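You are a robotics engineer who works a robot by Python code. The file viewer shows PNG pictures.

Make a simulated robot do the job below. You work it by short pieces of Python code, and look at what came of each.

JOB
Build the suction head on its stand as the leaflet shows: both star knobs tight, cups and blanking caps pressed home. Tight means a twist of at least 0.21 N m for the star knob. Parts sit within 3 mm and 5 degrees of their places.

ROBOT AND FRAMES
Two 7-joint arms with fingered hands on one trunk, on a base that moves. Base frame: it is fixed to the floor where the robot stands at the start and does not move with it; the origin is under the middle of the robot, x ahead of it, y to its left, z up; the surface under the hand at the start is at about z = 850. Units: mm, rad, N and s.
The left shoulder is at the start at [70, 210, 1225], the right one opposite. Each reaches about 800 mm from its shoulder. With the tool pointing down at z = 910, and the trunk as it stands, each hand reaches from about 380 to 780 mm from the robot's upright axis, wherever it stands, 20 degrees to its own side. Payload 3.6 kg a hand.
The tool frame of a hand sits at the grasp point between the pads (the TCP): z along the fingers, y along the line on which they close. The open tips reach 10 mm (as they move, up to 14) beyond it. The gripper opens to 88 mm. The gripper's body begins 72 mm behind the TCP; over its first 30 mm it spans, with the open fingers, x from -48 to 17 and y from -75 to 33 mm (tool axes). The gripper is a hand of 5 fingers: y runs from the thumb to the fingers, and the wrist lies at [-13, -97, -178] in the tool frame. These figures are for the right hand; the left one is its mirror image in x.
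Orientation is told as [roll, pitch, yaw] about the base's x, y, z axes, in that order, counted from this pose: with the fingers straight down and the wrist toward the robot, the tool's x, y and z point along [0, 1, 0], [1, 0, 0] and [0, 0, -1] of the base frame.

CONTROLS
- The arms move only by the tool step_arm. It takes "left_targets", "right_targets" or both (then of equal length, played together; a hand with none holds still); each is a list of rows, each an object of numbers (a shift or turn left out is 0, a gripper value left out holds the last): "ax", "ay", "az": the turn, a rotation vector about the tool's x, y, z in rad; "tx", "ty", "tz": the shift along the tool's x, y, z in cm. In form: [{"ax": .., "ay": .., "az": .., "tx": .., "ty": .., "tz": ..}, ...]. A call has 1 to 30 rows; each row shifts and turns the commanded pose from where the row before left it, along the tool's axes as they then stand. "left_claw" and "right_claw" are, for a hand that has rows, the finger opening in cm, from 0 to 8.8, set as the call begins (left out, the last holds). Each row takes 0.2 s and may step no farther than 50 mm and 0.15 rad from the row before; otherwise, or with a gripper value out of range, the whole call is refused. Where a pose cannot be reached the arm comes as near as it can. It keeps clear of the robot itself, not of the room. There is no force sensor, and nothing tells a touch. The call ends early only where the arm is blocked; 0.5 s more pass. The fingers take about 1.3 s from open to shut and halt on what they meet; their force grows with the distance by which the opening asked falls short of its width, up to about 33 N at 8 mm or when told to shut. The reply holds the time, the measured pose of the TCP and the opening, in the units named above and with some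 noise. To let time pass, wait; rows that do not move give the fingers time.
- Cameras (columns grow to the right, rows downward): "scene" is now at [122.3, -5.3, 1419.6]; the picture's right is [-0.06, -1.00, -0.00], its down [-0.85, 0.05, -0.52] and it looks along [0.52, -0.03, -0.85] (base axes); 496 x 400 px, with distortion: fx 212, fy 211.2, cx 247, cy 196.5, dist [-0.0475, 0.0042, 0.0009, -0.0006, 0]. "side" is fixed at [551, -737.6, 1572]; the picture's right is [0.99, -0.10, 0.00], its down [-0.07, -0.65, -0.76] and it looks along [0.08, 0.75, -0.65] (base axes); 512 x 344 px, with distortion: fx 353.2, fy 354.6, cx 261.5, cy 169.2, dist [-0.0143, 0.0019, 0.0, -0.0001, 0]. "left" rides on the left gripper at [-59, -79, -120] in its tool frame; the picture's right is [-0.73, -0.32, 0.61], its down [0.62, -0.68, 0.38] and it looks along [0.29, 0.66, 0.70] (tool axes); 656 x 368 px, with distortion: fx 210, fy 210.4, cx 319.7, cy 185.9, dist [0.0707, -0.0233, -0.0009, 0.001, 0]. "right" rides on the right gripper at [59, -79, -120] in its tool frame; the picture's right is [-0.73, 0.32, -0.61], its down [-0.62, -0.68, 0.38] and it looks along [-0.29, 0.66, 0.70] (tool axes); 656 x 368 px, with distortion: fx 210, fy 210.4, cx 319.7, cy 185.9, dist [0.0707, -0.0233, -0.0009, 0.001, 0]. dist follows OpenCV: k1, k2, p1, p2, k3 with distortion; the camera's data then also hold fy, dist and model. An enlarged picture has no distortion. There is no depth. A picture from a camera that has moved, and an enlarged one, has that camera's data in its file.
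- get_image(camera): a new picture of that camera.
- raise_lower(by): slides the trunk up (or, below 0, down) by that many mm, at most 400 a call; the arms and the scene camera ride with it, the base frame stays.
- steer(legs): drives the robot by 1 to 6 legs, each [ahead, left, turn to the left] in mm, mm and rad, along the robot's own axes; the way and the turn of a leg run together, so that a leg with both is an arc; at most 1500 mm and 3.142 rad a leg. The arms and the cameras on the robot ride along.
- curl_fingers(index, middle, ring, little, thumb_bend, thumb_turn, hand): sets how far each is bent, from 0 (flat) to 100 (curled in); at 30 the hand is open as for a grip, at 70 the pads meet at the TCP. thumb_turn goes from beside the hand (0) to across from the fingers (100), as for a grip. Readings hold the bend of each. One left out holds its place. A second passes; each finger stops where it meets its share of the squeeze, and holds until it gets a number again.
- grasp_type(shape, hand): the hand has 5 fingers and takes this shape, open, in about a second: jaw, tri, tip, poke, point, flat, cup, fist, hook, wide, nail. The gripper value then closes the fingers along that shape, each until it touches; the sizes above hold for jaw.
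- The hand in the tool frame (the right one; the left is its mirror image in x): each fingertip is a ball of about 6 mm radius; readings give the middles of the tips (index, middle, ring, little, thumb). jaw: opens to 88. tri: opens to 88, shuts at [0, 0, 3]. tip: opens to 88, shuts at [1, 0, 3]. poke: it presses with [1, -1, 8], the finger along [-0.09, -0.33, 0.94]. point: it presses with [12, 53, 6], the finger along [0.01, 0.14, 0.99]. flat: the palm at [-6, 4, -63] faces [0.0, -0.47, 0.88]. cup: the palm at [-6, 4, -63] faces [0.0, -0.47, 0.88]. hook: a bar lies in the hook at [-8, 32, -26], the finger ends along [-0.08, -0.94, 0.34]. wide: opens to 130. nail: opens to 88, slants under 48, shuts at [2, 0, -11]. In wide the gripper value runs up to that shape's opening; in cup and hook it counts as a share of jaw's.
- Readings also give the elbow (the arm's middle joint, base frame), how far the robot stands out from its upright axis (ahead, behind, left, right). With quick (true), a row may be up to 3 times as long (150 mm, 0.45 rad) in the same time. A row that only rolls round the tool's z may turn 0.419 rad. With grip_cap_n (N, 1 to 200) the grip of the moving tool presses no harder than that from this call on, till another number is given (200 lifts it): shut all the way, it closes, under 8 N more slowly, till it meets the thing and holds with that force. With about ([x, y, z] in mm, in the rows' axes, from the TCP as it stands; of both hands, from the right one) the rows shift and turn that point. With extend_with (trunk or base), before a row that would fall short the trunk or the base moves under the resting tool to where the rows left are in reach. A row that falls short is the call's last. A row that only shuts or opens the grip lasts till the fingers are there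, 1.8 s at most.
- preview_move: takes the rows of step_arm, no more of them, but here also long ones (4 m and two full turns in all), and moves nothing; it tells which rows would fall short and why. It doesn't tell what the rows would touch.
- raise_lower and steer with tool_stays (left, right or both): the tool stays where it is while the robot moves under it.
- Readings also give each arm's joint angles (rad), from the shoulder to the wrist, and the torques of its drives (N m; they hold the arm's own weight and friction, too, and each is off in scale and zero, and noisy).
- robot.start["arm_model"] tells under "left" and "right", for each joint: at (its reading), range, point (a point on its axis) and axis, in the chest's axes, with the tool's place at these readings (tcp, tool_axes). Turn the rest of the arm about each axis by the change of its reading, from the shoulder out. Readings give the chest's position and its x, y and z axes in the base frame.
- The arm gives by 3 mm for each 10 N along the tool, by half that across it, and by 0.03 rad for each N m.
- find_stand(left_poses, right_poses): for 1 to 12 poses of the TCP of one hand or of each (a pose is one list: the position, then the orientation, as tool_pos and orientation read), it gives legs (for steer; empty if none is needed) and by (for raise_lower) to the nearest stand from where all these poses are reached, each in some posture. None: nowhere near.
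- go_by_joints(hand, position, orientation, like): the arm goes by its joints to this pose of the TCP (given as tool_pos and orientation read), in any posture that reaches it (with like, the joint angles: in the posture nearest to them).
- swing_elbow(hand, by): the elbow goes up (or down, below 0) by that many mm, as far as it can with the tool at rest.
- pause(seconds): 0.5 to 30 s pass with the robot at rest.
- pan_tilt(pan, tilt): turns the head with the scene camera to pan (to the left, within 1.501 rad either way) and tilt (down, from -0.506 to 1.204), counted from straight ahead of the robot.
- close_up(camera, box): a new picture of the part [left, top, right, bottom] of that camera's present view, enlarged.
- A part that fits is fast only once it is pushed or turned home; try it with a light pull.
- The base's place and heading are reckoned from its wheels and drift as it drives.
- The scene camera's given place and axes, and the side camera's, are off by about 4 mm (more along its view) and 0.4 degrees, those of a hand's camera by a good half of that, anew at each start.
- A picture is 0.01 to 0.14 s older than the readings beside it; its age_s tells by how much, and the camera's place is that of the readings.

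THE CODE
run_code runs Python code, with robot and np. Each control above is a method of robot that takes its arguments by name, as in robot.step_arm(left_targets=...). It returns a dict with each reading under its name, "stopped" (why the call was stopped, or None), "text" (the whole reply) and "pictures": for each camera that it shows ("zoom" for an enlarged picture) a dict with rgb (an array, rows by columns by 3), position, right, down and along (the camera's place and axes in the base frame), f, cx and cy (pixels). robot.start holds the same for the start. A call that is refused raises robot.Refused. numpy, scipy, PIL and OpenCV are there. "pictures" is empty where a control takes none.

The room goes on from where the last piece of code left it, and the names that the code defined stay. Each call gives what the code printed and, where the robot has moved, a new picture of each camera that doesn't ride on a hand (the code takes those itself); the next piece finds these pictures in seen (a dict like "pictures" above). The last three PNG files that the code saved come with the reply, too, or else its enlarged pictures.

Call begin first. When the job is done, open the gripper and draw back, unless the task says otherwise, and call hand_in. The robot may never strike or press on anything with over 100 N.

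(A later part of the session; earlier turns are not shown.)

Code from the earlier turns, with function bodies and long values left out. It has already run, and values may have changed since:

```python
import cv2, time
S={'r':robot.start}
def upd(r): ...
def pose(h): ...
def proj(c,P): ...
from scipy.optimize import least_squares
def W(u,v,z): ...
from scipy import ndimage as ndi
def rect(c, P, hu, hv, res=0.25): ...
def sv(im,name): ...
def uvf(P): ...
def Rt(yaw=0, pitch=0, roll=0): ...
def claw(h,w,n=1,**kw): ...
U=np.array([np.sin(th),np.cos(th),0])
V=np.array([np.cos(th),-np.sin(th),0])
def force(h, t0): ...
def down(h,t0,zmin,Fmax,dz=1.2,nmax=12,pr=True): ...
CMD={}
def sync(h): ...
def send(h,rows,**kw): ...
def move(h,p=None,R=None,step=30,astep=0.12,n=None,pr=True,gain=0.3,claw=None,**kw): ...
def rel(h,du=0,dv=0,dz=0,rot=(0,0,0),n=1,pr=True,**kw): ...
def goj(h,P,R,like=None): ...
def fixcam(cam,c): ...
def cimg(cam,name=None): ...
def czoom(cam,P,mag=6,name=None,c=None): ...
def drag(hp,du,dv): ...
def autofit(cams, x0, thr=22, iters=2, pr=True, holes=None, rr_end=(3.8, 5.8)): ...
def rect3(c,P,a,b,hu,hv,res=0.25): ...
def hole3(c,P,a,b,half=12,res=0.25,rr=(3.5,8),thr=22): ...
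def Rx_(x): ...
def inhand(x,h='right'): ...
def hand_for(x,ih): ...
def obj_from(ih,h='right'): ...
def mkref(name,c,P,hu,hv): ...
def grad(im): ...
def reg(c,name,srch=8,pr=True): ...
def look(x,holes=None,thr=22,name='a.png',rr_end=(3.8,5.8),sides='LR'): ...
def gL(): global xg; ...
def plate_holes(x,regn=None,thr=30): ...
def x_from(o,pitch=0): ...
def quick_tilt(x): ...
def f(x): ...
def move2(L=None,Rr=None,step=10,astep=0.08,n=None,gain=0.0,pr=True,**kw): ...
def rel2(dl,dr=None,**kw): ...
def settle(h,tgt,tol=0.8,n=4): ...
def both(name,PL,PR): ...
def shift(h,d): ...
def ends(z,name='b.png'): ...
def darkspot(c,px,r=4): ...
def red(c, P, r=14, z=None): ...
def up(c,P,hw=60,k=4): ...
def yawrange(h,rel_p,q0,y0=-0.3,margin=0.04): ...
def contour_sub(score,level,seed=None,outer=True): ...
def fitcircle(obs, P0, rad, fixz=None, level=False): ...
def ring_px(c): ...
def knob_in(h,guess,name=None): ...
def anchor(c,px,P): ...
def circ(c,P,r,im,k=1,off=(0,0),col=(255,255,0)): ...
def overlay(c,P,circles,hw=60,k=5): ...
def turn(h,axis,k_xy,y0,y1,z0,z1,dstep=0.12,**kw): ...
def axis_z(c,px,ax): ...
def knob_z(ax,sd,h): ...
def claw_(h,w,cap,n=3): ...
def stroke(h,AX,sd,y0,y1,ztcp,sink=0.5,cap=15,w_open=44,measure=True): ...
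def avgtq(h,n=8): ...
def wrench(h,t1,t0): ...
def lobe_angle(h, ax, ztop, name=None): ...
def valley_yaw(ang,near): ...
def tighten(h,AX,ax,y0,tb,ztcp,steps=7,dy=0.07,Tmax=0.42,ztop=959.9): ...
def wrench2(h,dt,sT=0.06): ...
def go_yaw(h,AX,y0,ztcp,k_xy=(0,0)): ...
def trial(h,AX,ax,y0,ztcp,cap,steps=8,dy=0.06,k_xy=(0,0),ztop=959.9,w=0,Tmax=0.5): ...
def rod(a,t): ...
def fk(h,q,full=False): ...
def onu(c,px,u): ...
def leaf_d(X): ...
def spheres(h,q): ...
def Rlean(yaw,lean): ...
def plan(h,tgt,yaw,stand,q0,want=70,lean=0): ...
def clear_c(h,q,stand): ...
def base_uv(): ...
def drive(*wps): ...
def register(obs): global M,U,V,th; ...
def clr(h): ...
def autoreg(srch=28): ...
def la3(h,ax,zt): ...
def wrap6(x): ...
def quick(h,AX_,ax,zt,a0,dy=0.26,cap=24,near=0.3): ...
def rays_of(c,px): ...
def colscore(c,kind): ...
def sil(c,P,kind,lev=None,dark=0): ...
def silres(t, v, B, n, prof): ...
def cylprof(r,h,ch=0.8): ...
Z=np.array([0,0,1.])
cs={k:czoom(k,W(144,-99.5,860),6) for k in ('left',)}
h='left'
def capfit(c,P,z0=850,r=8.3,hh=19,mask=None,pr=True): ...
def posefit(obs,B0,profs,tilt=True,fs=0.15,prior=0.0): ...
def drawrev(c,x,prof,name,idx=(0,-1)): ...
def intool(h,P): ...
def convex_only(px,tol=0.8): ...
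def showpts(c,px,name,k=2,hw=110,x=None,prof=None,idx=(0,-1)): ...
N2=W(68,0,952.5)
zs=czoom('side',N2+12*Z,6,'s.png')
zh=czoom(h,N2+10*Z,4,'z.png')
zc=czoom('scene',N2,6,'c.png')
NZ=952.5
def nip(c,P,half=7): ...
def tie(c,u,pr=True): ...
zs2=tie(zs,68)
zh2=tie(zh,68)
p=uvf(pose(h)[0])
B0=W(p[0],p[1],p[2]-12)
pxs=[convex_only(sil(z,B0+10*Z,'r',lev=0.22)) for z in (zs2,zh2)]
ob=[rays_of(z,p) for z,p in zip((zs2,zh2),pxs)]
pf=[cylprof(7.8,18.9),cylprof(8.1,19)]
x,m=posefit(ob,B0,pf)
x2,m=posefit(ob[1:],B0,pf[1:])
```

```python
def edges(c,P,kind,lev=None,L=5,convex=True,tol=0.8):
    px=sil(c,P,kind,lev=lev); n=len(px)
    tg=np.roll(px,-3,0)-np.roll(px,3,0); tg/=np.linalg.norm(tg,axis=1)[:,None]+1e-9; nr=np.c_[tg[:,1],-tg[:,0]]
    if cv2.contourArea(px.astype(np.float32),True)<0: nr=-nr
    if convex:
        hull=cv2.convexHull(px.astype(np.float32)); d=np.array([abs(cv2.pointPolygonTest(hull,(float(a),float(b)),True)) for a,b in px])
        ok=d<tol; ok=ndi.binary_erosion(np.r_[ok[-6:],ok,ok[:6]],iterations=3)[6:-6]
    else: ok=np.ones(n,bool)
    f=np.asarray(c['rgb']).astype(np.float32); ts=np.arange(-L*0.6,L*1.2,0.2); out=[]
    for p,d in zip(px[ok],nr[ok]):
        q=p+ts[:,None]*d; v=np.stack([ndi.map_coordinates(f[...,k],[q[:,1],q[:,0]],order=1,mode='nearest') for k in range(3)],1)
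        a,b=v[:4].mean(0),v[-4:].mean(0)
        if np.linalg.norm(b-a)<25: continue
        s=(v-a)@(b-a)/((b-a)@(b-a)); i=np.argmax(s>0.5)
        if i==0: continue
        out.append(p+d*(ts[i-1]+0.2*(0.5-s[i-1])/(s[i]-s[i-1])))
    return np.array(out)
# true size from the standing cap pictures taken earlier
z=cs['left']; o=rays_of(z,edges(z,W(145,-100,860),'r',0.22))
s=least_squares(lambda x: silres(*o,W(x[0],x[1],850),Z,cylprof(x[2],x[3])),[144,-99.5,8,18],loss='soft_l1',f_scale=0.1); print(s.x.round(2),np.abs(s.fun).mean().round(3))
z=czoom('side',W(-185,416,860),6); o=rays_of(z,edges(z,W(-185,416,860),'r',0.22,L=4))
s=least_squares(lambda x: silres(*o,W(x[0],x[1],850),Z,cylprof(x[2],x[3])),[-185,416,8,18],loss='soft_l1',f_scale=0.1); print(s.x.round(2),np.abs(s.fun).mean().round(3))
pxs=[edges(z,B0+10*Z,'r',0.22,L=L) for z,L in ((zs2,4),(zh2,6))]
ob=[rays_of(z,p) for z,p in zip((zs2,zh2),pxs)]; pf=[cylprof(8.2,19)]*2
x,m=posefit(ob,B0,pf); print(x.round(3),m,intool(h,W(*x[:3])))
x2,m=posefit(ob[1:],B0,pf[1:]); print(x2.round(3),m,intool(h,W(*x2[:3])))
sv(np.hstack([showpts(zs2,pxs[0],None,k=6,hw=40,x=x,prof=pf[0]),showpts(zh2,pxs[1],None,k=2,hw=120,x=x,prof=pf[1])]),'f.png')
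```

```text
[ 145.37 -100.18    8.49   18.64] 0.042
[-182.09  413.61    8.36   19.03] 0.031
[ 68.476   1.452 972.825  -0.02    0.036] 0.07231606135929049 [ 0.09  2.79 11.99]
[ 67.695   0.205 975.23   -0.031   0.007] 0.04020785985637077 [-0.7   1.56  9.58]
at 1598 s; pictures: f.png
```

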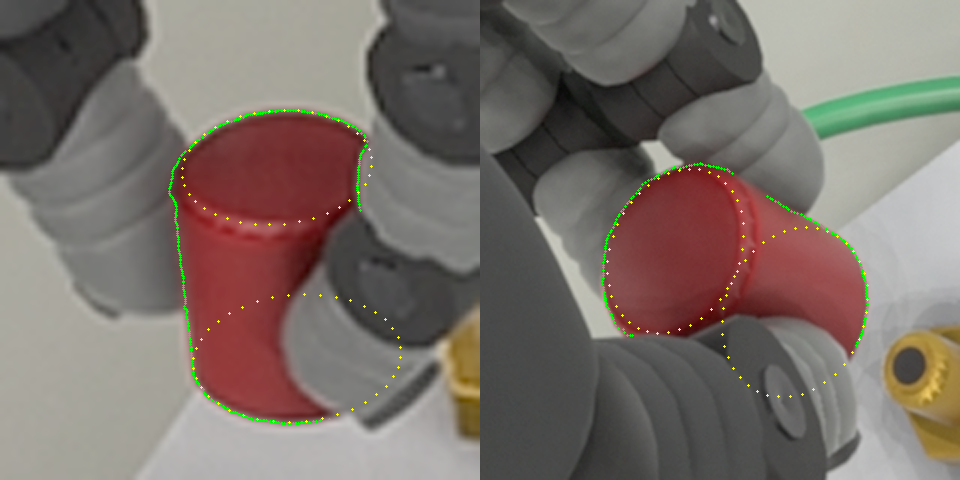

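```python
CAPP=cylprof(8.43,18.8)
def capmeas(h,u,dzt=12,name='f.png',side=True):
    p=uvf(pose(h)[0]); B0=W(p[0],p[1],p[2]-dzt); N=W(u,0,NZ)
    zh=czoom(h,0.5*(N+B0+10*Z),5); zs=czoom('side',0.5*(N+B0+10*Z),6)
    def tie2(c,cam):
        for uu in (u,u-45.05,u+45.05):
            pp=proj(c,W(uu,0,NZ)); 
            if not(30<pp[0]<c['rgb'].shape[1]-30 and 30<pp[1]<c['rgb'].shape[0]-30): continue
            px,X,q=nip(c,W(uu,0,NZ))
            if q>(70 if cam=='side' else 100): 
                c2=dict(c); c2['position']=c['position']-(X-W(uu,0,NZ)); print('  tie',cam,round(uu),(uvf(X)-[uu,0,NZ]).round(2)[:2],round(q)); return c2
        print('  no tie',cam); return c
    zs,zh=tie2(zs,'side'),tie2(zh,h)
    pxs=[edges(z,B0+10*Z,'r',0.22,L=L) for z,L in ((zs,4),(zh,6))]; ob=[rays_of(z,p) for z,p in zip((zs,zh),pxs)]
    x,m=posefit(ob,B0,[CAPP]*2); print('both',x.round(3),round(m,3),intool(h,W(*x[:3])))
    x2,m=posefit(ob[1:],B0,[CAPP]); print('hand',x2.round(3),round(m,3),intool(h,W(*x2[:3])))
    sv(np.hstack([showpts(zs,pxs[0],None,k=4,hw=60,x=x,prof=CAPP),showpts(zh,pxs[1],None,k=2,hw=120,x=x,prof=CAPP)]),name)
    return x,x2
rel(h,dv=-0.5,dz=-15,n=4)
x,x2=capmeas(h,68)
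```

```text
left uvz [ 68.3  -0.4 969.3] rpy [-0.003 -0.005 -0.003] w 10.4 t 1599.6
  tie side 23 [ 1.3 -1.3] 101
  no tie left
both [ 70.686   0.757 956.422  -0.047   0.042] 0.103 [ 2.43  1.06 12.88]
hand [ 70.502   0.834 957.52   -0.026   0.052] 0.065 [ 2.24  1.15 11.78]
at 1600 s; pictures: scene, side, f.png
```

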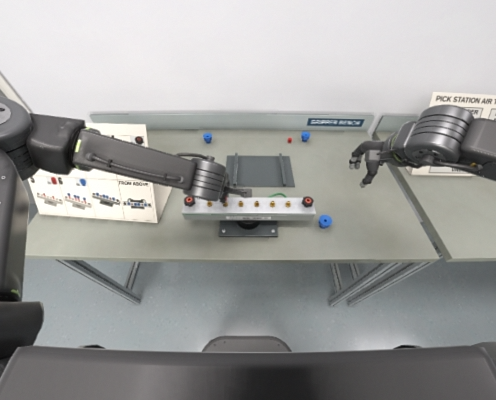

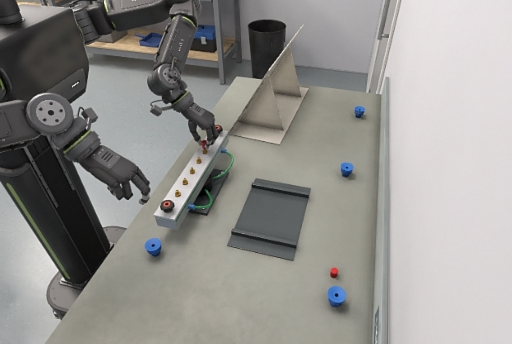

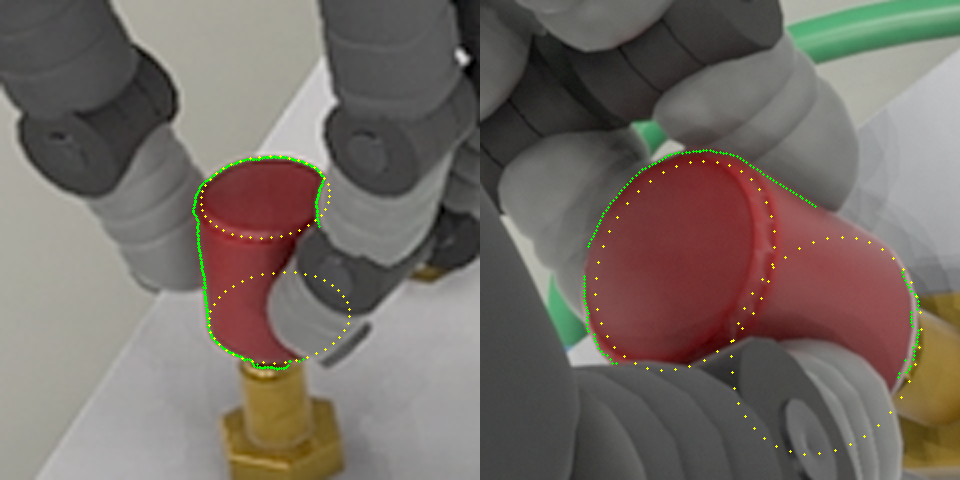

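```python
def tie2(c,cam,us,pr=True):
    ds=[]
    for uu in us:
        pp=proj(c,W(uu,0,NZ))
        if not(25<pp[0]<c['rgb'].shape[1]-25 and 25<pp[1]<c['rgb'].shape[0]-25): continue
        px,X,q=nip(c,W(uu,0,NZ))
        if q>(70 if cam=='side' else 100): 
            c2=dict(c); c2['position']=c['position']-(X-W(uu,0,NZ))
            if pr: print('  tie',cam,round(uu),(uvf(X)-[uu,0,NZ]).round(2)[:2],round(q))
            return c2
    print('  no tie',cam); return c
def capmeas(h,u,us,dzt=12,name='f.png'):
    p=uvf(pose(h)[0]); B0=W(p[0],p[1],p[2]-dzt); N=W(us[-1],0,NZ)
    zh=czoom(h,0.45*N+0.55*(B0+10*Z),3.5); zs=czoom('side',B0,6)
    zs,zh=tie2(zs,'side',us),tie2(zh,h,us)
    pxs=[edges(z,B0+10*Z,'r',0.24,L=L) for z,L in ((zs,4),(zh,5))]; ob=[rays_of(z,p) for z,p in zip((zs,zh),pxs)]
    x,m=posefit(ob,B0,[CAPP]*2); print('both',x.round(3),round(m,3),intool(h,W(*x[:3])))
    x2,m=posefit(ob[1:],B0,[CAPP]); print('hand',x2.round(3),round(m,3),intool(h,W(*x2[:3])))
    sv(np.hstack([showpts(zs,pxs[0],None,k=4,hw=60,x=x,prof=CAPP),showpts(zh,pxs[1],None,k=3,hw=80,x=x,prof=CAPP)]),name)
    return x,x2
for i in range(2): x,x2=capmeas(h,68,[23])
```

```text
tie side 23 [ 1.1 -1.3] 102
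  tie left 23 [0.2 0.3] 173
both [ 69.426   1.408 956.957   0.027   0.004] 0.103 [ 1.17  1.72 12.35]
hand [ 71.092   1.456 955.935  -0.022   0.081] 0.058 [ 2.84  1.76 13.37]
  tie side 23 [ 1.1 -1.3] 102
  tie left 23 [0.2 0.3] 181
both [ 69.421   1.411 956.957   0.028   0.004] 0.106 [ 1.16  1.72 12.35]
hand [ 71.057   1.413 956.054  -0.025   0.077] 0.058 [ 2.8   1.72 13.25]
at 1600 s; pictures: f.png
```

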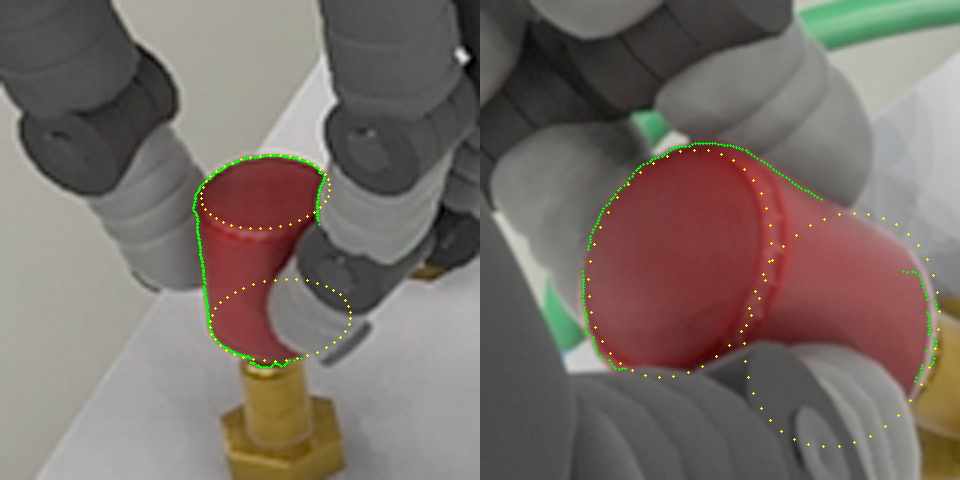

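```python
rel(h,du=-0.5,dv=-1.3,n=2)
x,x2=capmeas(h,68,[23],name='f0.png')
rel(h,dz=-1,n=2); t0=avgtq(h,4)[0]
F=down(h,t0,956,7,dz=1.2,nmax=12)
z=czoom('side',W(68,0,955),6,'s.png'); z=czoom(h,W(68,0,955),5,'z.png')
```

```text
left uvz [ 68.4  -4.1 969.8] rpy [-0.003 -0.005 -0.003] w 10.4 t 1600.4
  tie side 23 [ 1.1 -1.3] 100
  tie left 23 [-0.5  1.1] 171
both [ 68.041  -0.421 957.329   0.06   -0.014] 0.124 [-0.33  3.61 12.49]
hand [ 69.92   -0.78  956.574  -0.018   0.068] 0.047 [ 1.55  3.24 13.24]
left uvz [ 68.5  -4.  969.7] rpy [-0.003 -0.005 -0.003] w 10.4 t 1600.9
    [ 66.6  -2.3 969. ] [-0.003 -0.005 -0.003] F [ 0.7 -0.3  0.8] w 10.1
    [ 67.2  -2.3 966.1] [-0.003 -0.005 -0.002] F [ 0.3 -0.7  0.9] w 10.1
    [ 68.1  -2.  966.9] [-0.003 -0.005 -0.003] F [ 0.5 -1.5  1.9] w 10.1
    [ 68.2  -2.  966.6] [-0.003 -0.005 -0.003] F [ 1.  -1.6  2.3] w 9.7
    [ 67.4  -2.1 964.7] [-0.003 -0.005 -0.002] F [-0.3  2.8 -1. ] w 8.0
    [ 67.6  -2.6 963.3] [-0.003 -0.005 -0.003] F [-0.5  1.9 -0.6] w 8.1
    [ 68.4  -1.6 961.6] [-0.003 -0.005 -0.002] F [-0.1  1.6  2.4] w 7.7
    [ 68.2  -2.3 959.6] [-0.003 -0.005 -0.003] F [0.3 0.5 1. ] w 7.7
    [ 68.3  -2.  959.1] [-0.003 -0.005 -0.003] F [0.4 0.7 0.8] w 8.4
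    [ 67.5  -1.8 957.3] [-0.003 -0.005 -0.003] F [-0.4  2.7  2.1] w 9.1
    [ 67.9  -1.8 956.5] [-0.003 -0.005 -0.003] F [-0.9  1.5  1.9] w 8.1
    [ 68.4  -1.3 955.6] [-0.003 -0.005 -0.002] F [0.1 0.5 2.3] w 9.4
at 1613 s; pictures: scene, side, f0.png, s.png, z.png
```

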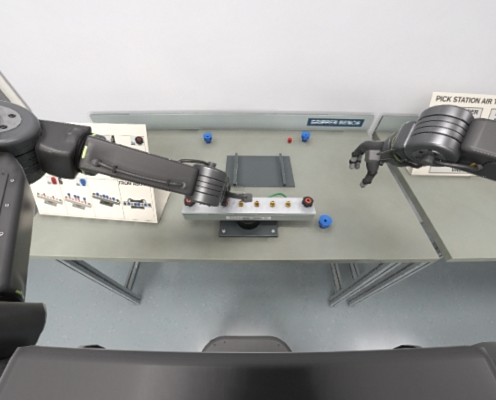

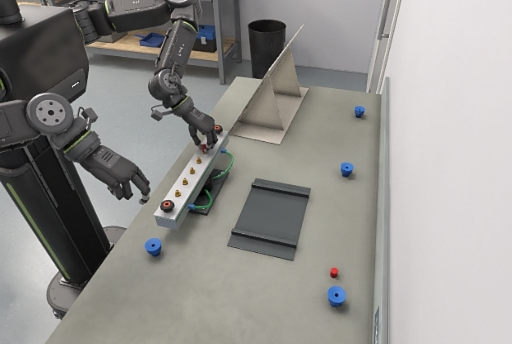

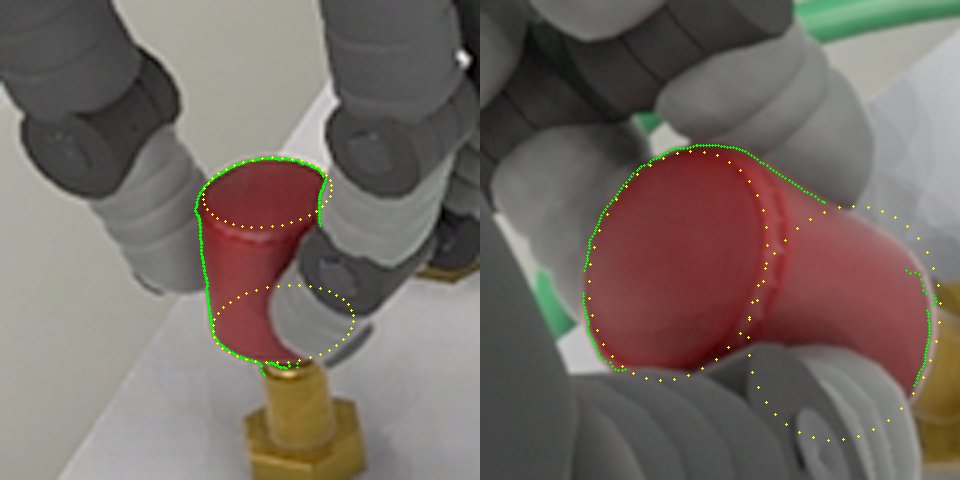

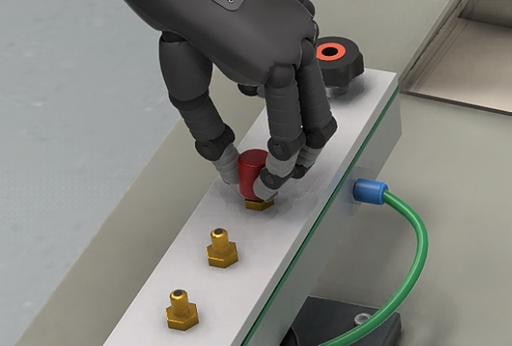

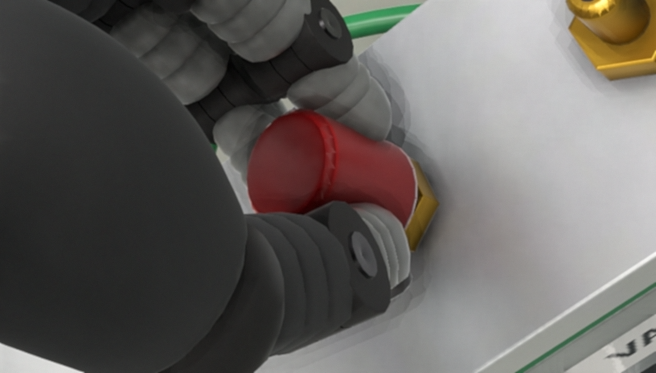

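```python
x,x2=capmeas(h,68,[23],name='f0.png')
F=down(h,t0,951,6,dz=1.0,nmax=5)
x,x2=capmeas(h,68,[23],dzt=9,name='f.png')
print(S['r'][h+'_fingertips'])
```

```text
tie side 23 [ 0.9 -1.3] 98
  tie left 23 [-0.9  1.8] 178
both [ 69.123  -0.466 943.321   0.017   0.051] 0.115 [ 0.79  0.74 12.28]
hand [ 68.999  -0.071 942.853   0.097   0.11 ] 0.048 [ 0.67  1.13 12.75]
    [ 68.1  -3.1 953.4] [-0.003 -0.004 -0.002] F [ 0.6 -1.   2. ] w 6.3
    [ 68.   -2.9 953. ] [-0.003 -0.005 -0.003] F [-0.2  0.5  1. ] w 2.9
    [ 67.5  -2.2 952.1] [-0.003 -0.005 -0.003] F [-0.3  0.4  1.7] w 4.9
    [ 67.1  -2.4 951.8] [-0.003 -0.005 -0.003] F [-1.5  1.8  1.9] w 6.6
    [ 67.5  -2.8 952.4] [-0.004 -0.006 -0.004] F [-1.   3.2  3.7] w 6.7
  tie side 23 [ 1.  -1.3] 98
  tie left 23 [-0.3  0.7] 176
both [ 67.479   1.847 942.56    0.013  -0.15 ] 0.22 [-0.01  4.56  9.87]
hand [ 73.106   5.697 940.326  -0.27   -0.271] 0.164 [ 5.64  8.37 12.1 ]
[[-7.8, 10.3, 3.0], [8.1, 10.4, 2.9], [20.0, -5.5, -48.3], [29.6, -7.0, -52.8], [-2.1, -10.8, 2.7]]
at 1617 s; pictures: scene, side, f0.png, f.png
```

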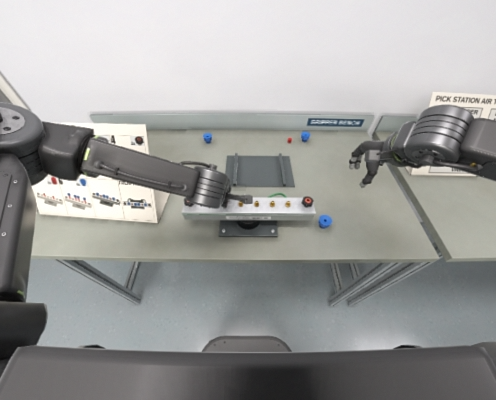

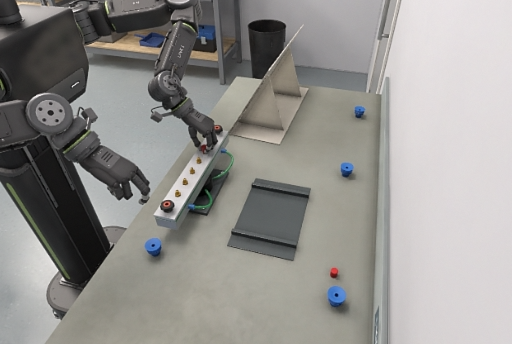

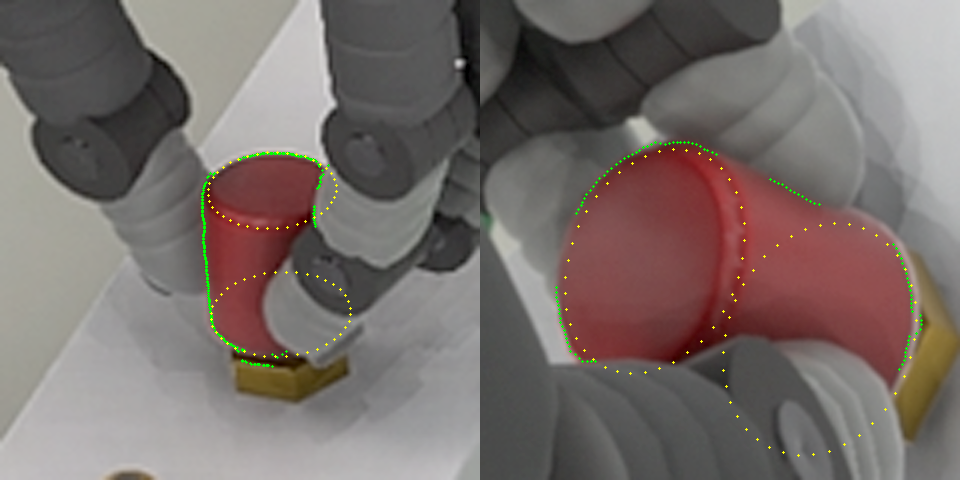

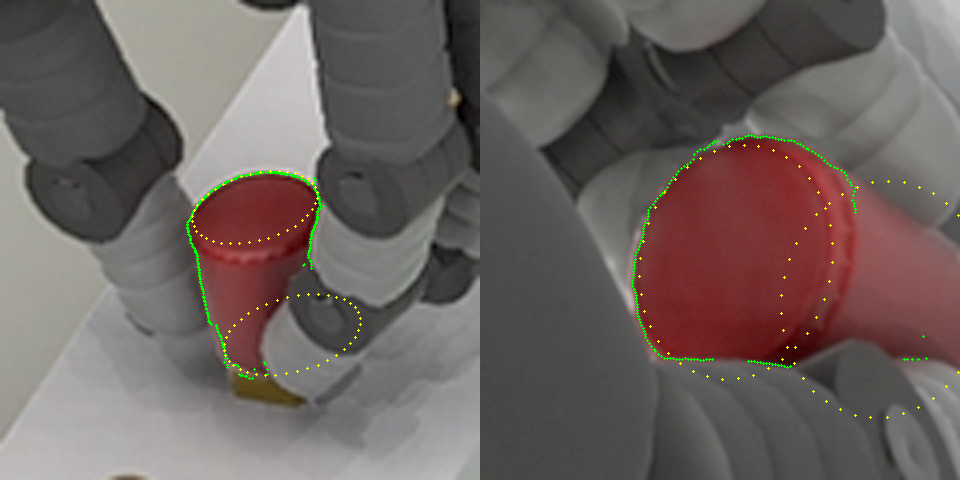

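```python
claw(h,30,n=5,grip_cap_n=12); sync(h); rel(h,dz=20,n=3); rel(h,dz=20,n=2)
def capstand(u,h=None,name='f.png',us=None):
    B0=W(u,0,942.5); us=us or [u-np.sign(u)*45,u+np.sign(u)*45]; cams=['side','scene']+([h] if h else []); ims=[]; obs=[]
    for cam in cams:
        z=czoom(cam,B0+10*Z if cam!=h else W(0.6*u+0.4*us[0],0,952),6 if cam!=h else 4); z=tie2(z,cam if cam==h else 'side',us)
        try: px=edges(z,B0+10*Z,'r',0.22,L=4)
        except Exception as e: print(cam,'none'); continue
        obs.append((z,px,rays_of(z,px)))
        s=least_squares(lambda x: silres(*obs[-1][2],W(u+x[1]*0,0,x[0]),Z,CAPP),[942.5,0],loss='soft_l1',f_scale=0.1); print('  ',cam,'on-axis z',s.x[0].round(2),np.median(np.abs(s.fun)).round(2))
    x,m=posefit([o[2] for o in obs],B0,[CAPP]*len(obs)); print('all',x.round(3),round(m,3))
    sv(np.hstack([showpts(z,px,None,k=k,hw=240//k//1,x=x,prof=CAPP) for (z,px,_),k in zip(obs,(5,5,3))]),name); return x
x=capstand(68,h)
```

```text
left w 28.2 [[-8.2, 21.3, 4.1], [7.3, 20.8, 4.0], [21.9, -5.8, -47.4], [30.2, -7.8, -51.9], [0.2, -20.5, 3.3]] [56.0, 56.0, 95.0, 96.0, 57.0, 100.0]
left uvz [ 67.2  -2.3 969.4] rpy [-0.003 -0.004 -0.003] w 28.2 t 1620.1
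left uvz [ 68.4  -2.8 989. ] rpy [-0.003 -0.004 -0.001] w 28.2 t 1620.9
  tie side 23 [ 1.3 -1.5] 105
   side on-axis z 941.41 0.17
  tie side 23 [-0.6  0.4] 131
   scene on-axis z 941.77 0.17
  tie left 23 [ 0.1 -1.1] 160
   left on-axis z 941.99 0.19
all [ 68.263   0.385 941.374  -0.     -0.018] 0.109
at 1621 s; pictures: scene, side, f.png
```

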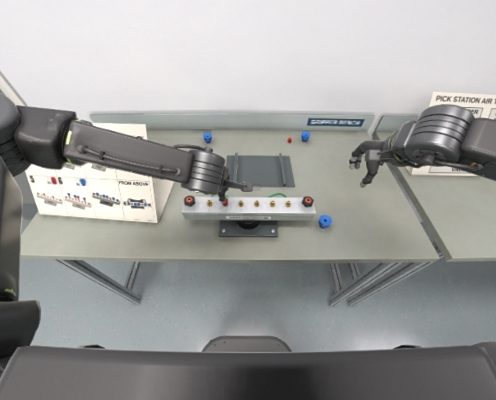

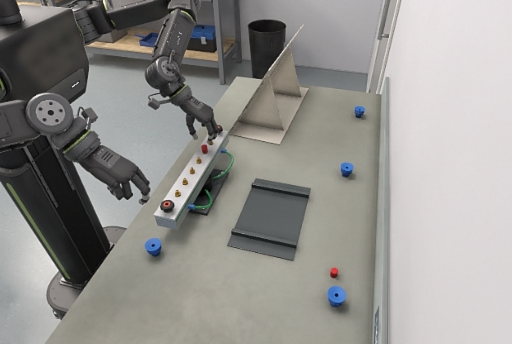

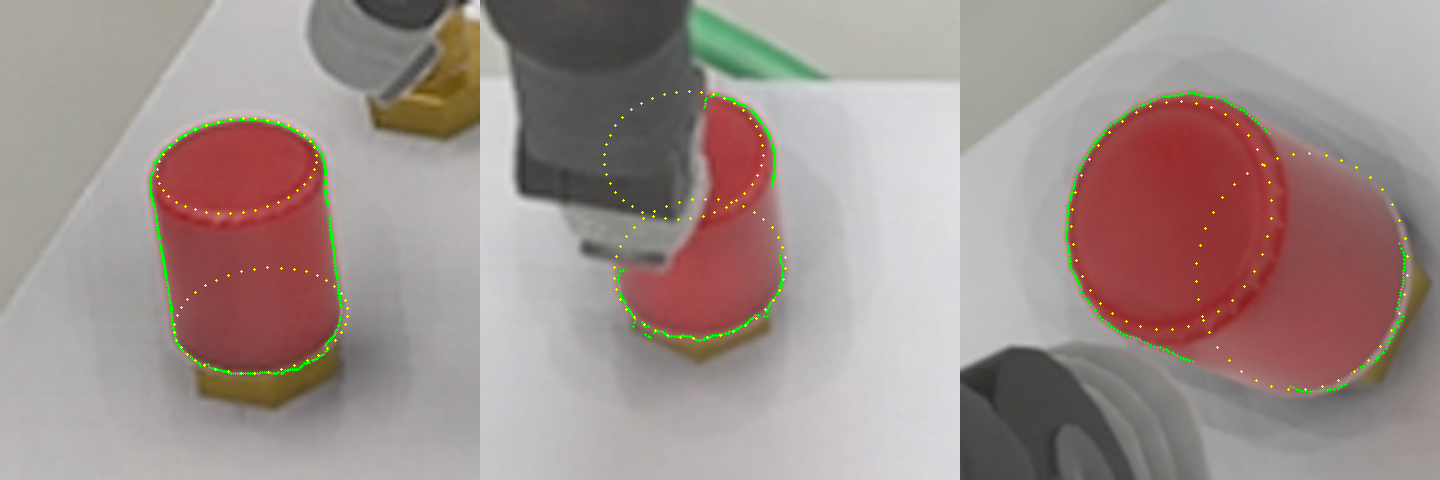

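```python
rel(h,dz=15,n=2)
upd(robot.grasp_type(shape='poke',hand=h)); print(S['r'][h+'_fingertips'],S['r'][h+'_bend'])
def press(h,u,v,ztop,Fmax=25,yaw=0.0,maxdrop=14):
    tp=np.array(S['r'][h+'_fingertips'][0]); R=Rt(yaw); off=R@tp
    tg=uvf(W(u,v,ztop+6+4)-off); sync(h); move(h,W(tg[0],tg[1],tg[2]+8),R,pr=False); settle(h,tg,tol=0.7)
    rel(h,dz=-1,n=2,pr=False); t0=avgtq(h,4)[0]; z0=uvf(CMD[h][0])[2]
    for i in range(20):
        rel(h,dz=-1.5,n=2,pr=False); F=force(h,t0); p,Rm=pose(h); tip=uvf(p+Rm@np.array(S['r'][h+'_fingertips'][0]))
        print('  cmd',round(uvf(CMD[h][0])[2]-z0,1),'tcp',uvf(p).round(1),'tip',tip.round(1),'F',F)
        if F[2]>Fmax or uvf(CMD[h][0])[2]<z0-3-maxdrop: break
    return F
F=press(h,68,0,960.3,Fmax=22)
z=czoom('side',W(68,0,955),6,'s.png')
```

```text
left uvz [  67.7   -2.2 1005.4] rpy [-0.003 -0.004 -0.003] w 28.2 t 1621.7
[[-1.5, 1.9, 3.6], [6.9, -2.8, -34.7], [20.7, -5.9, -44.1], [31.9, -6.9, -47.4], [-11.1, 2.5, -30.1]] [70.0, 90.0, 93.0, 93.0, 100.0, 91.0]
left uvz [ 69.5  -0.2 973.9] rpy [ 0.002  0.001 -0.005] w 0.2 t 1627.1
  cmd -1.5 tcp [ 68.9  -1.6 971.1] tip [ 66.5  -3.5 968.7] F [ 0.1 -0.1  0.4]
  cmd -3.0 tcp [ 68.9  -1.7 971. ] tip [ 66.5  -3.6 968.6] F [ 0.2 -0.1  0.1]
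  cmd -4.5 tcp [ 69.5  -0.4 970.1] tip [ 67.1  -2.3 967.7] F [1.  0.2 1.7]
  cmd -6.0 tcp [ 69.4  -0.3 970.2] tip [ 67.   -2.2 967.8] F [0.4 1.4 5.8]
  cmd -7.5 tcp [ 69.4  -0.3 970.3] tip [ 67.   -2.2 967.9] F [0.9 1.7 8.8]
  cmd -9.0 tcp [ 69.5  -0.3 970.2] tip [ 67.1  -2.2 967.8] F [0.4 3.1 9.5]
  cmd -10.5 tcp [ 69.4  -0.3 970.2] tip [ 67.   -2.2 967.8] F [-0.2  6.  11.1]
  cmd -12.0 tcp [ 69.4  -0.5 970. ] tip [ 67.   -2.4 967.6] F [ 0.5  5.5 12.4]
  cmd -13.5 tcp [ 69.5  -0.2 970.2] tip [ 67.1  -2.1 967.8] F [-0.4  5.7 15.9]
  cmd -15.0 tcp [ 69.4  -0.2 970.1] tip [ 67.   -2.  967.7] F [ 0.7  8.9 18.6]
  cmd -16.5 tcp [ 69.5  -0.  969.6] tip [ 67.1  -1.9 967.2] F [-0.5  7.3 19. ]
  cmd -18.0 tcp [ 68.2  -0.7 969.8] tip [ 67.   -0.6 967.5] F [ 0.8 11.2 20.9]
at 1639 s; pictures: scene, side, s.png
```

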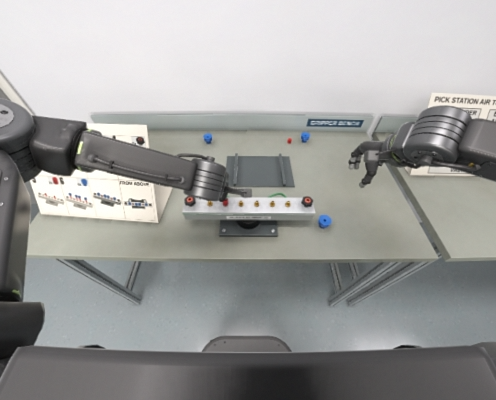

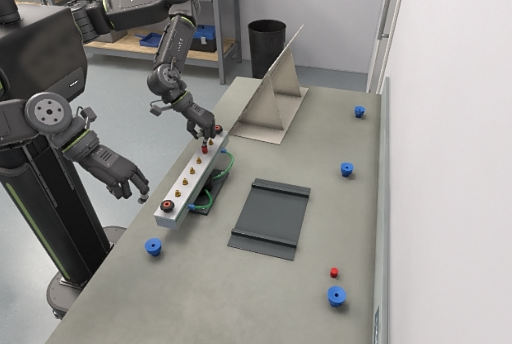

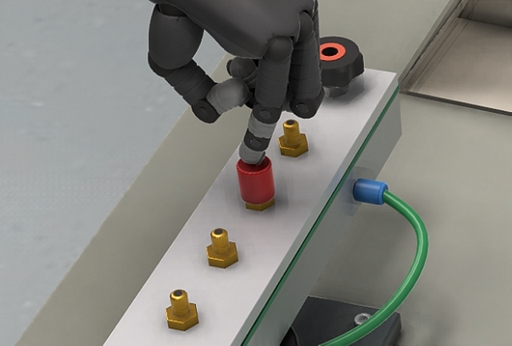

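```python
rel(h,dz=14,n=4); rel(h,dz=30,n=2); sync(h)
upd(robot.grasp_type(shape='tri',hand=h)); claw(h,32,n=3,grip_cap_n=8)
move(h,W(68,-1,975),Rt(0)); move(h,W(68,-1,955),Rt(0),n=4); settle(h,[68,-1,954.5])
claw(h,19,n=3,grip_cap_n=8); claw(h,8,n=6,grip_cap_n=8)
t0=avgtq(h,4)[0]
for i in range(4):
    rel(h,dz=1.5,n=2,pr=False); print(uvf(pose(h)[0]).round(1),force(h,t0),S['r'][h+'_width'])
z=czoom('side',W(68,0,955),6,'s.png')
```

```text
left uvz [ 70.2  -0.6 971.4] rpy [ 0.002 -0.001 -0.   ] w 0.2 t 1640.8
left uvz [  70.1   -1.  1000.3] rpy [ 0.002  0.001 -0.004] w 0.2 t 1642.5
left w 32.6 [[-6.4, 21.9, 3.1], [6.9, 21.4, 2.6], [21.3, -6.0, -46.1], [30.7, -6.1, -52.7], [-0.4, -22.9, 2.8]] [56.0, 56.0, 95.0, 96.0, 56.0, 100.0]
left uvz [ 67.2  -2.4 973.9] rpy [-0.     0.002  0.006] w 32.6 t 1645.9
left uvz [ 68.   -1.7 955.9] rpy [-0.     0.002  0.006] w 32.6 t 1647.0
left uvz [ 68.3  -1.2 954.6] rpy [-0.     0.002  0.006] w 32.6 t 1648.5
left w 21.4 [[-6.5, 15.0, 2.8], [7.7, 15.2, 2.3], [21.3, -6.0, -46.1], [30.7, -6.1, -52.7], [-0.8, -18.0, 2.2]] [61.0, 62.0, 95.0, 96.0, 60.0, 100.0]
left w 11.8 [[-6.4, 11.9, 2.7], [6.4, 9.0, 1.7], [21.0, -4.8, -54.7], [31.0, -5.4, -59.1], [-0.1, -12.4, 2.4]] [65.0, 68.0, 100.0, 100.0, 65.0, 100.0]
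[ 69.2  -0.2 955.6] [-0.7  1.2 -3.7] 11.3
[ 69.3  -0.3 956.1] [-0.7 -0.3 -3.9] 11.1
[ 67.7  -1.1 960.7] [0.9 2.  1. ] 11.1
[ 68.7  -1.3 959.2] [ 0.6  3.1 -1.2] 11.1
at 1657 s; pictures: scene, side, s.png
```

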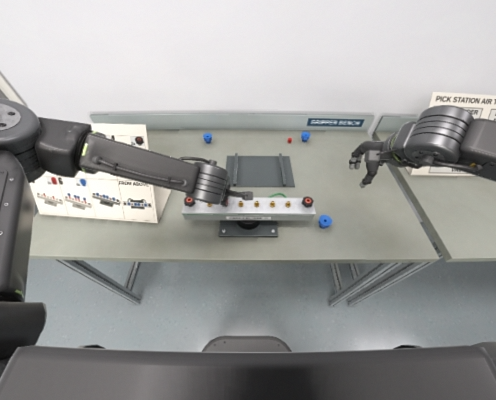

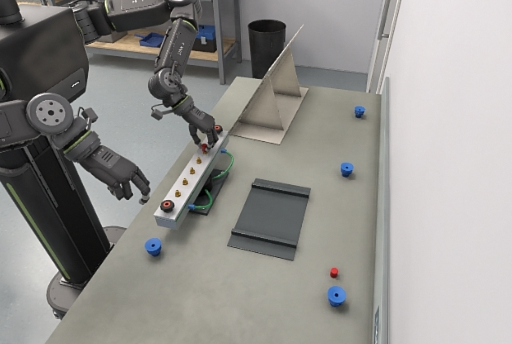

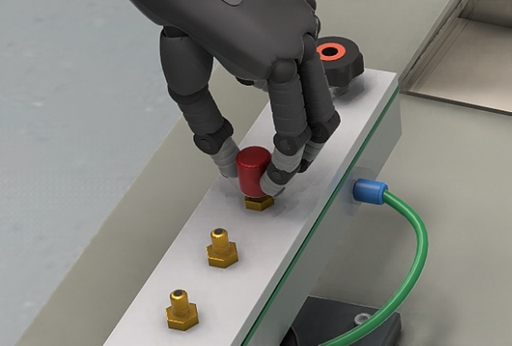

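```python
x,x2=capmeas(h,68,[23],name='f0.png')
t0=avgtq(h,4)[0]
for i in range(8):
    rel(h,dz=-1.0,n=2,pr=False); print(round(uvf(CMD[h][0])[2],1),uvf(pose(h)[0]).round(1),force(h,t0),S['r'][h+'_width'])
x,x2=capmeas(h,68,[23],name='f.png')
```

```text
tie side 23 [ 0.8 -1.2] 98
  tie left 23 [1.6 0.5] 170
both [ 67.732   0.836 946.2     0.001  -0.019] 0.128 [-0.97  2.15 13.  ]
hand [ 68.217  -0.837 946.363  -0.004   0.122] 0.085 [-0.47  0.48 12.84]
959.5 [ 68.8  -1.2 959.4] [ 0.7 -1.1  1.9] 11.1
958.5 [ 67.8  -0.2 957.7] [-0.1  0.6 -1. ] 10.8
957.5 [ 68.1  -0.2 957.4] [ 0.  -0.4  0.8] 10.8
956.5 [ 68.7  -1.2 957.2] [-0.  -1.4  1.8] 10.8
955.5 [ 68.6  -1.2 957. ] [-0.2 -1.5  1.5] 10.8
954.5 [ 68.5  -1.1 955.6] [ 1.1 -1.1  2.9] 10.8
953.5 [ 68.8  -1.1 955.4] [ 0.4 -0.3  1.3] 11.7
952.5 [ 68.3  -0.7 953.7] [ 0.5 -0.1  3.7] 11.9
  tie side 23 [ 1.  -1.3] 97
  tie left 23 [-0.2  0.5] 173
both [ 67.676   1.011 941.615   0.023  -0.059] 0.138 [-0.61  1.7  12.08]
hand [ 68.849   0.603 941.203  -0.017   0.005] 0.036 [ 0.56  1.3  12.5 ]
at 1665 s; pictures: scene, side, f0.png, f.png
```

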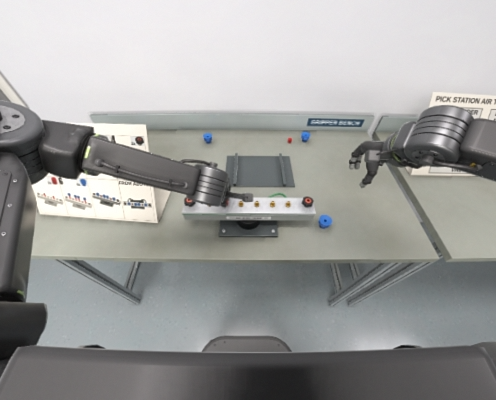

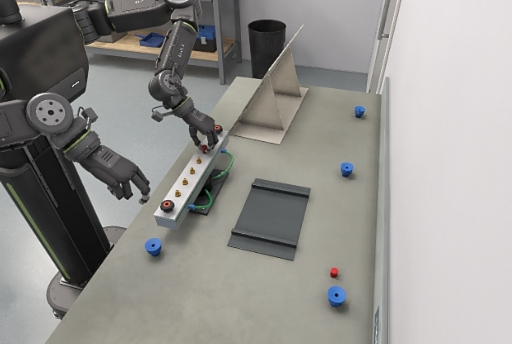

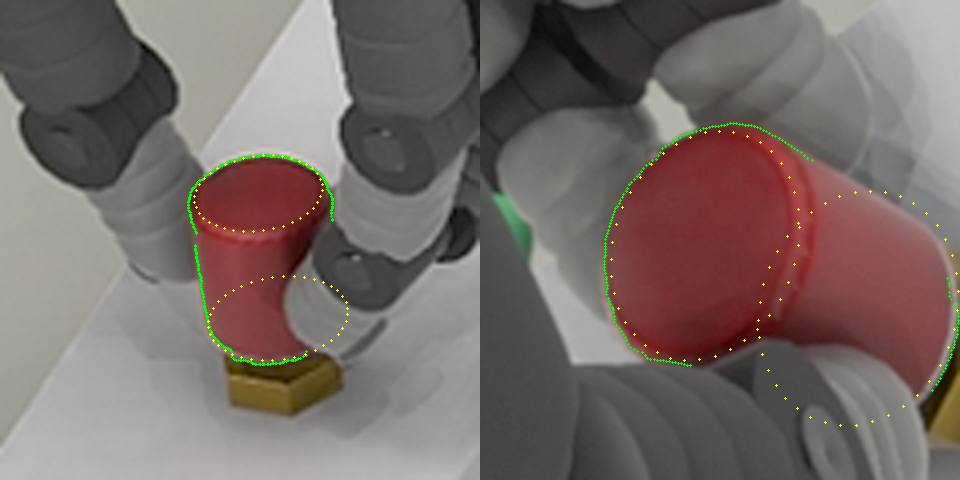

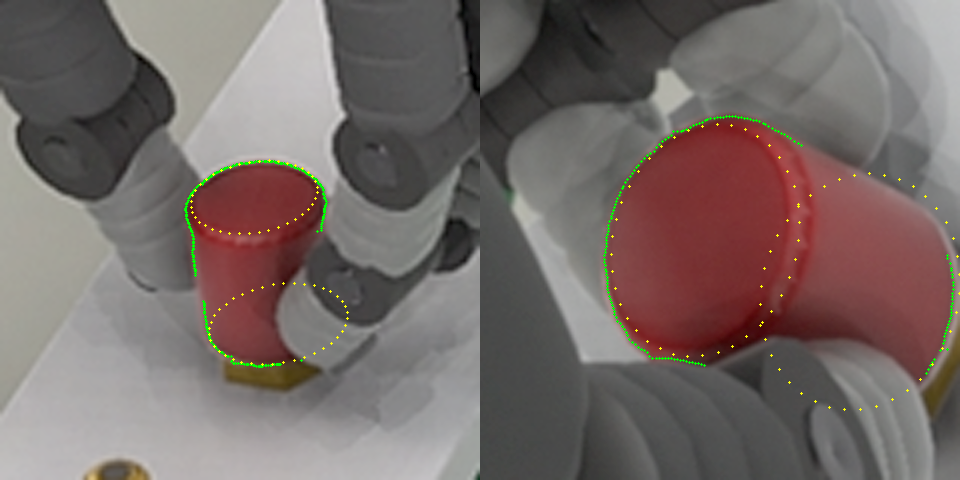

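```python
t0=avgtq(h,4)[0]
def capz(u):
    z=czoom('side',W(u,0,952),6); z=tie2(z,'side',[u-np.sign(u)*45,u+np.sign(u)*45],pr=False); px=edges(z,W(u,0,952),'r',0.24,L=4)
    px=px[px[:,1]<px[:,1].min()+12]; o=rays_of(z,px)
    s=least_squares(lambda x: silres(*o,W(u,x[1],x[0]),Z,CAPP),[942.5,0],loss='soft_l1',f_scale=0.1); return s.x.round(2)
print(capz(68))
for i in range(6):
    rel(h,dz=1.0,n=2,pr=False); cz=capz(68); print(round(uvf(CMD[h][0])[2],1),uvf(pose(h)[0]).round(1),force(h,t0),S['r'][h+'_width'],cz)
    if cz[0]>943.6: break
claw(h,30,n=5,grip_cap_n=8); print(capz(68))
z=czoom('side',W(68,0,955),6,'s.png')
```

```text
[941.23   0.05]
953.5 [ 68.5  -0.7 953.5] [-0.2  0.5 -1.1] 12.7 [941.15  -0.01]
954.5 [ 68.7  -0.7 954. ] [-0.6 -0.3 -2.3] 12.7 [941.32   0.16]
955.5 [ 68.6  -1.9 954.6] [-0.1 -1.2 -2.7] 12.2 [941.55   0.42]
956.5 [ 69.3  -1.2 957.1] [ 0.3 -0.3 -3.6] 11.8 [942.41   0.28]
957.5 [ 68.1  -1.1 957.5] [-0.3 -0.2 -3.2] 12.7 [944.45   0.32]
left w 30.4 [[-6.8, 21.7, 3.5], [6.9, 20.8, 3.5], [20.9, -5.8, -46.2], [29.6, -7.3, -51.9], [0.1, -21.6, 1.9]] [57.0, 57.0, 95.0, 96.0, 56.0, 100.0]
[941.51   0.15]
at 1672 s; pictures: scene, side, s.png
```

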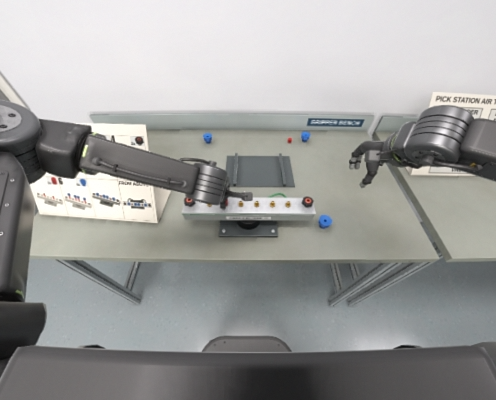

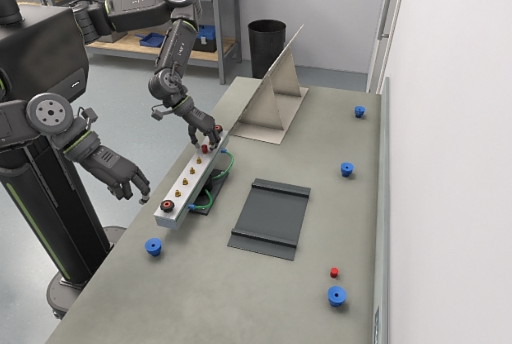

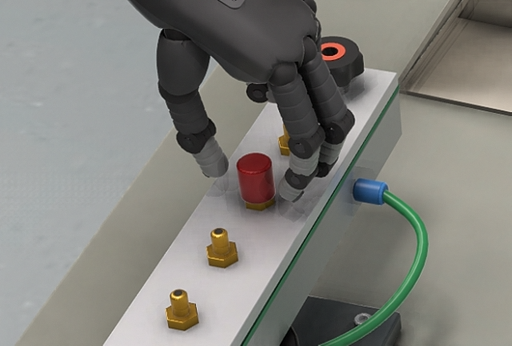

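```python
sync(h); rel(h,dz=50,n=3)
c=cimg('scene')
z=robot.close_up(camera='scene',box=[40,185,123,252])['pictures']['zoom']; sv(cv2.resize(z['rgb'],None,fx=2,fy=2,interpolation=cv2.INTER_CUBIC),'leaf.png')
c=cimg('left','l.png')
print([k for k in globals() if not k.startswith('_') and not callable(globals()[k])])
```

```text
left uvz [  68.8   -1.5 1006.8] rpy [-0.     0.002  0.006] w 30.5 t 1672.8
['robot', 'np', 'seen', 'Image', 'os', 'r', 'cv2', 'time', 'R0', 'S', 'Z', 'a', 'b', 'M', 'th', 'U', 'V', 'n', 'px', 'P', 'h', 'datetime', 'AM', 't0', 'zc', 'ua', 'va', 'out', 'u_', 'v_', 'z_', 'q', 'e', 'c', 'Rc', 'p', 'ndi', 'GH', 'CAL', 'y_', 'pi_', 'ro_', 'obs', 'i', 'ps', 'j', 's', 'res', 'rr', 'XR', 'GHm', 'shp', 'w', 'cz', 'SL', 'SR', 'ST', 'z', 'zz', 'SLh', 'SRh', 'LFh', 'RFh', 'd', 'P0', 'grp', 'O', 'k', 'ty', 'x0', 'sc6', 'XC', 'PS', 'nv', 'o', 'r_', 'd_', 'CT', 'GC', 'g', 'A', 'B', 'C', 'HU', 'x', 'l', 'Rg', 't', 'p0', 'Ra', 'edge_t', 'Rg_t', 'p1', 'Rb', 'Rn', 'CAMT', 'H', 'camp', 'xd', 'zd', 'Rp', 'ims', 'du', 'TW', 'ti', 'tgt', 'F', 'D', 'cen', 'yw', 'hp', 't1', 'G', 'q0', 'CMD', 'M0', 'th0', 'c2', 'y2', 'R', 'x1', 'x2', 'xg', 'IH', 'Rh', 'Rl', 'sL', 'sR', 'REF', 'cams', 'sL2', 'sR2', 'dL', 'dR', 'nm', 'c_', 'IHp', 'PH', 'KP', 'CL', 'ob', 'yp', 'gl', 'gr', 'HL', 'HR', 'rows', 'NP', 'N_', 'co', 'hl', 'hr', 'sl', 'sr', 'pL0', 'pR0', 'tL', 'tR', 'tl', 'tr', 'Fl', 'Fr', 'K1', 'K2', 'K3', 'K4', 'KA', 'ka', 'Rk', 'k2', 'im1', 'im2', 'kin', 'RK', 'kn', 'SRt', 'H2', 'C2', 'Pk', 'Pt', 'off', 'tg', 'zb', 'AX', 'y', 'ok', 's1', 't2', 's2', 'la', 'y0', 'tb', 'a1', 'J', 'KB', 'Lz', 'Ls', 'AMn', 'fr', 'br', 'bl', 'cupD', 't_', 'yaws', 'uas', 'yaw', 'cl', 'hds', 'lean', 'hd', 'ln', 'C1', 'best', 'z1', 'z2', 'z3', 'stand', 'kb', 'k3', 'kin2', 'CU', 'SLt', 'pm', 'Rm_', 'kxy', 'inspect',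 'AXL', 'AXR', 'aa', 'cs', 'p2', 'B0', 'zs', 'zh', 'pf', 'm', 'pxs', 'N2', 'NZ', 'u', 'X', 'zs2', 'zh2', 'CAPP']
at 1673 s; pictures: scene, side, leaf.png, l.png
```

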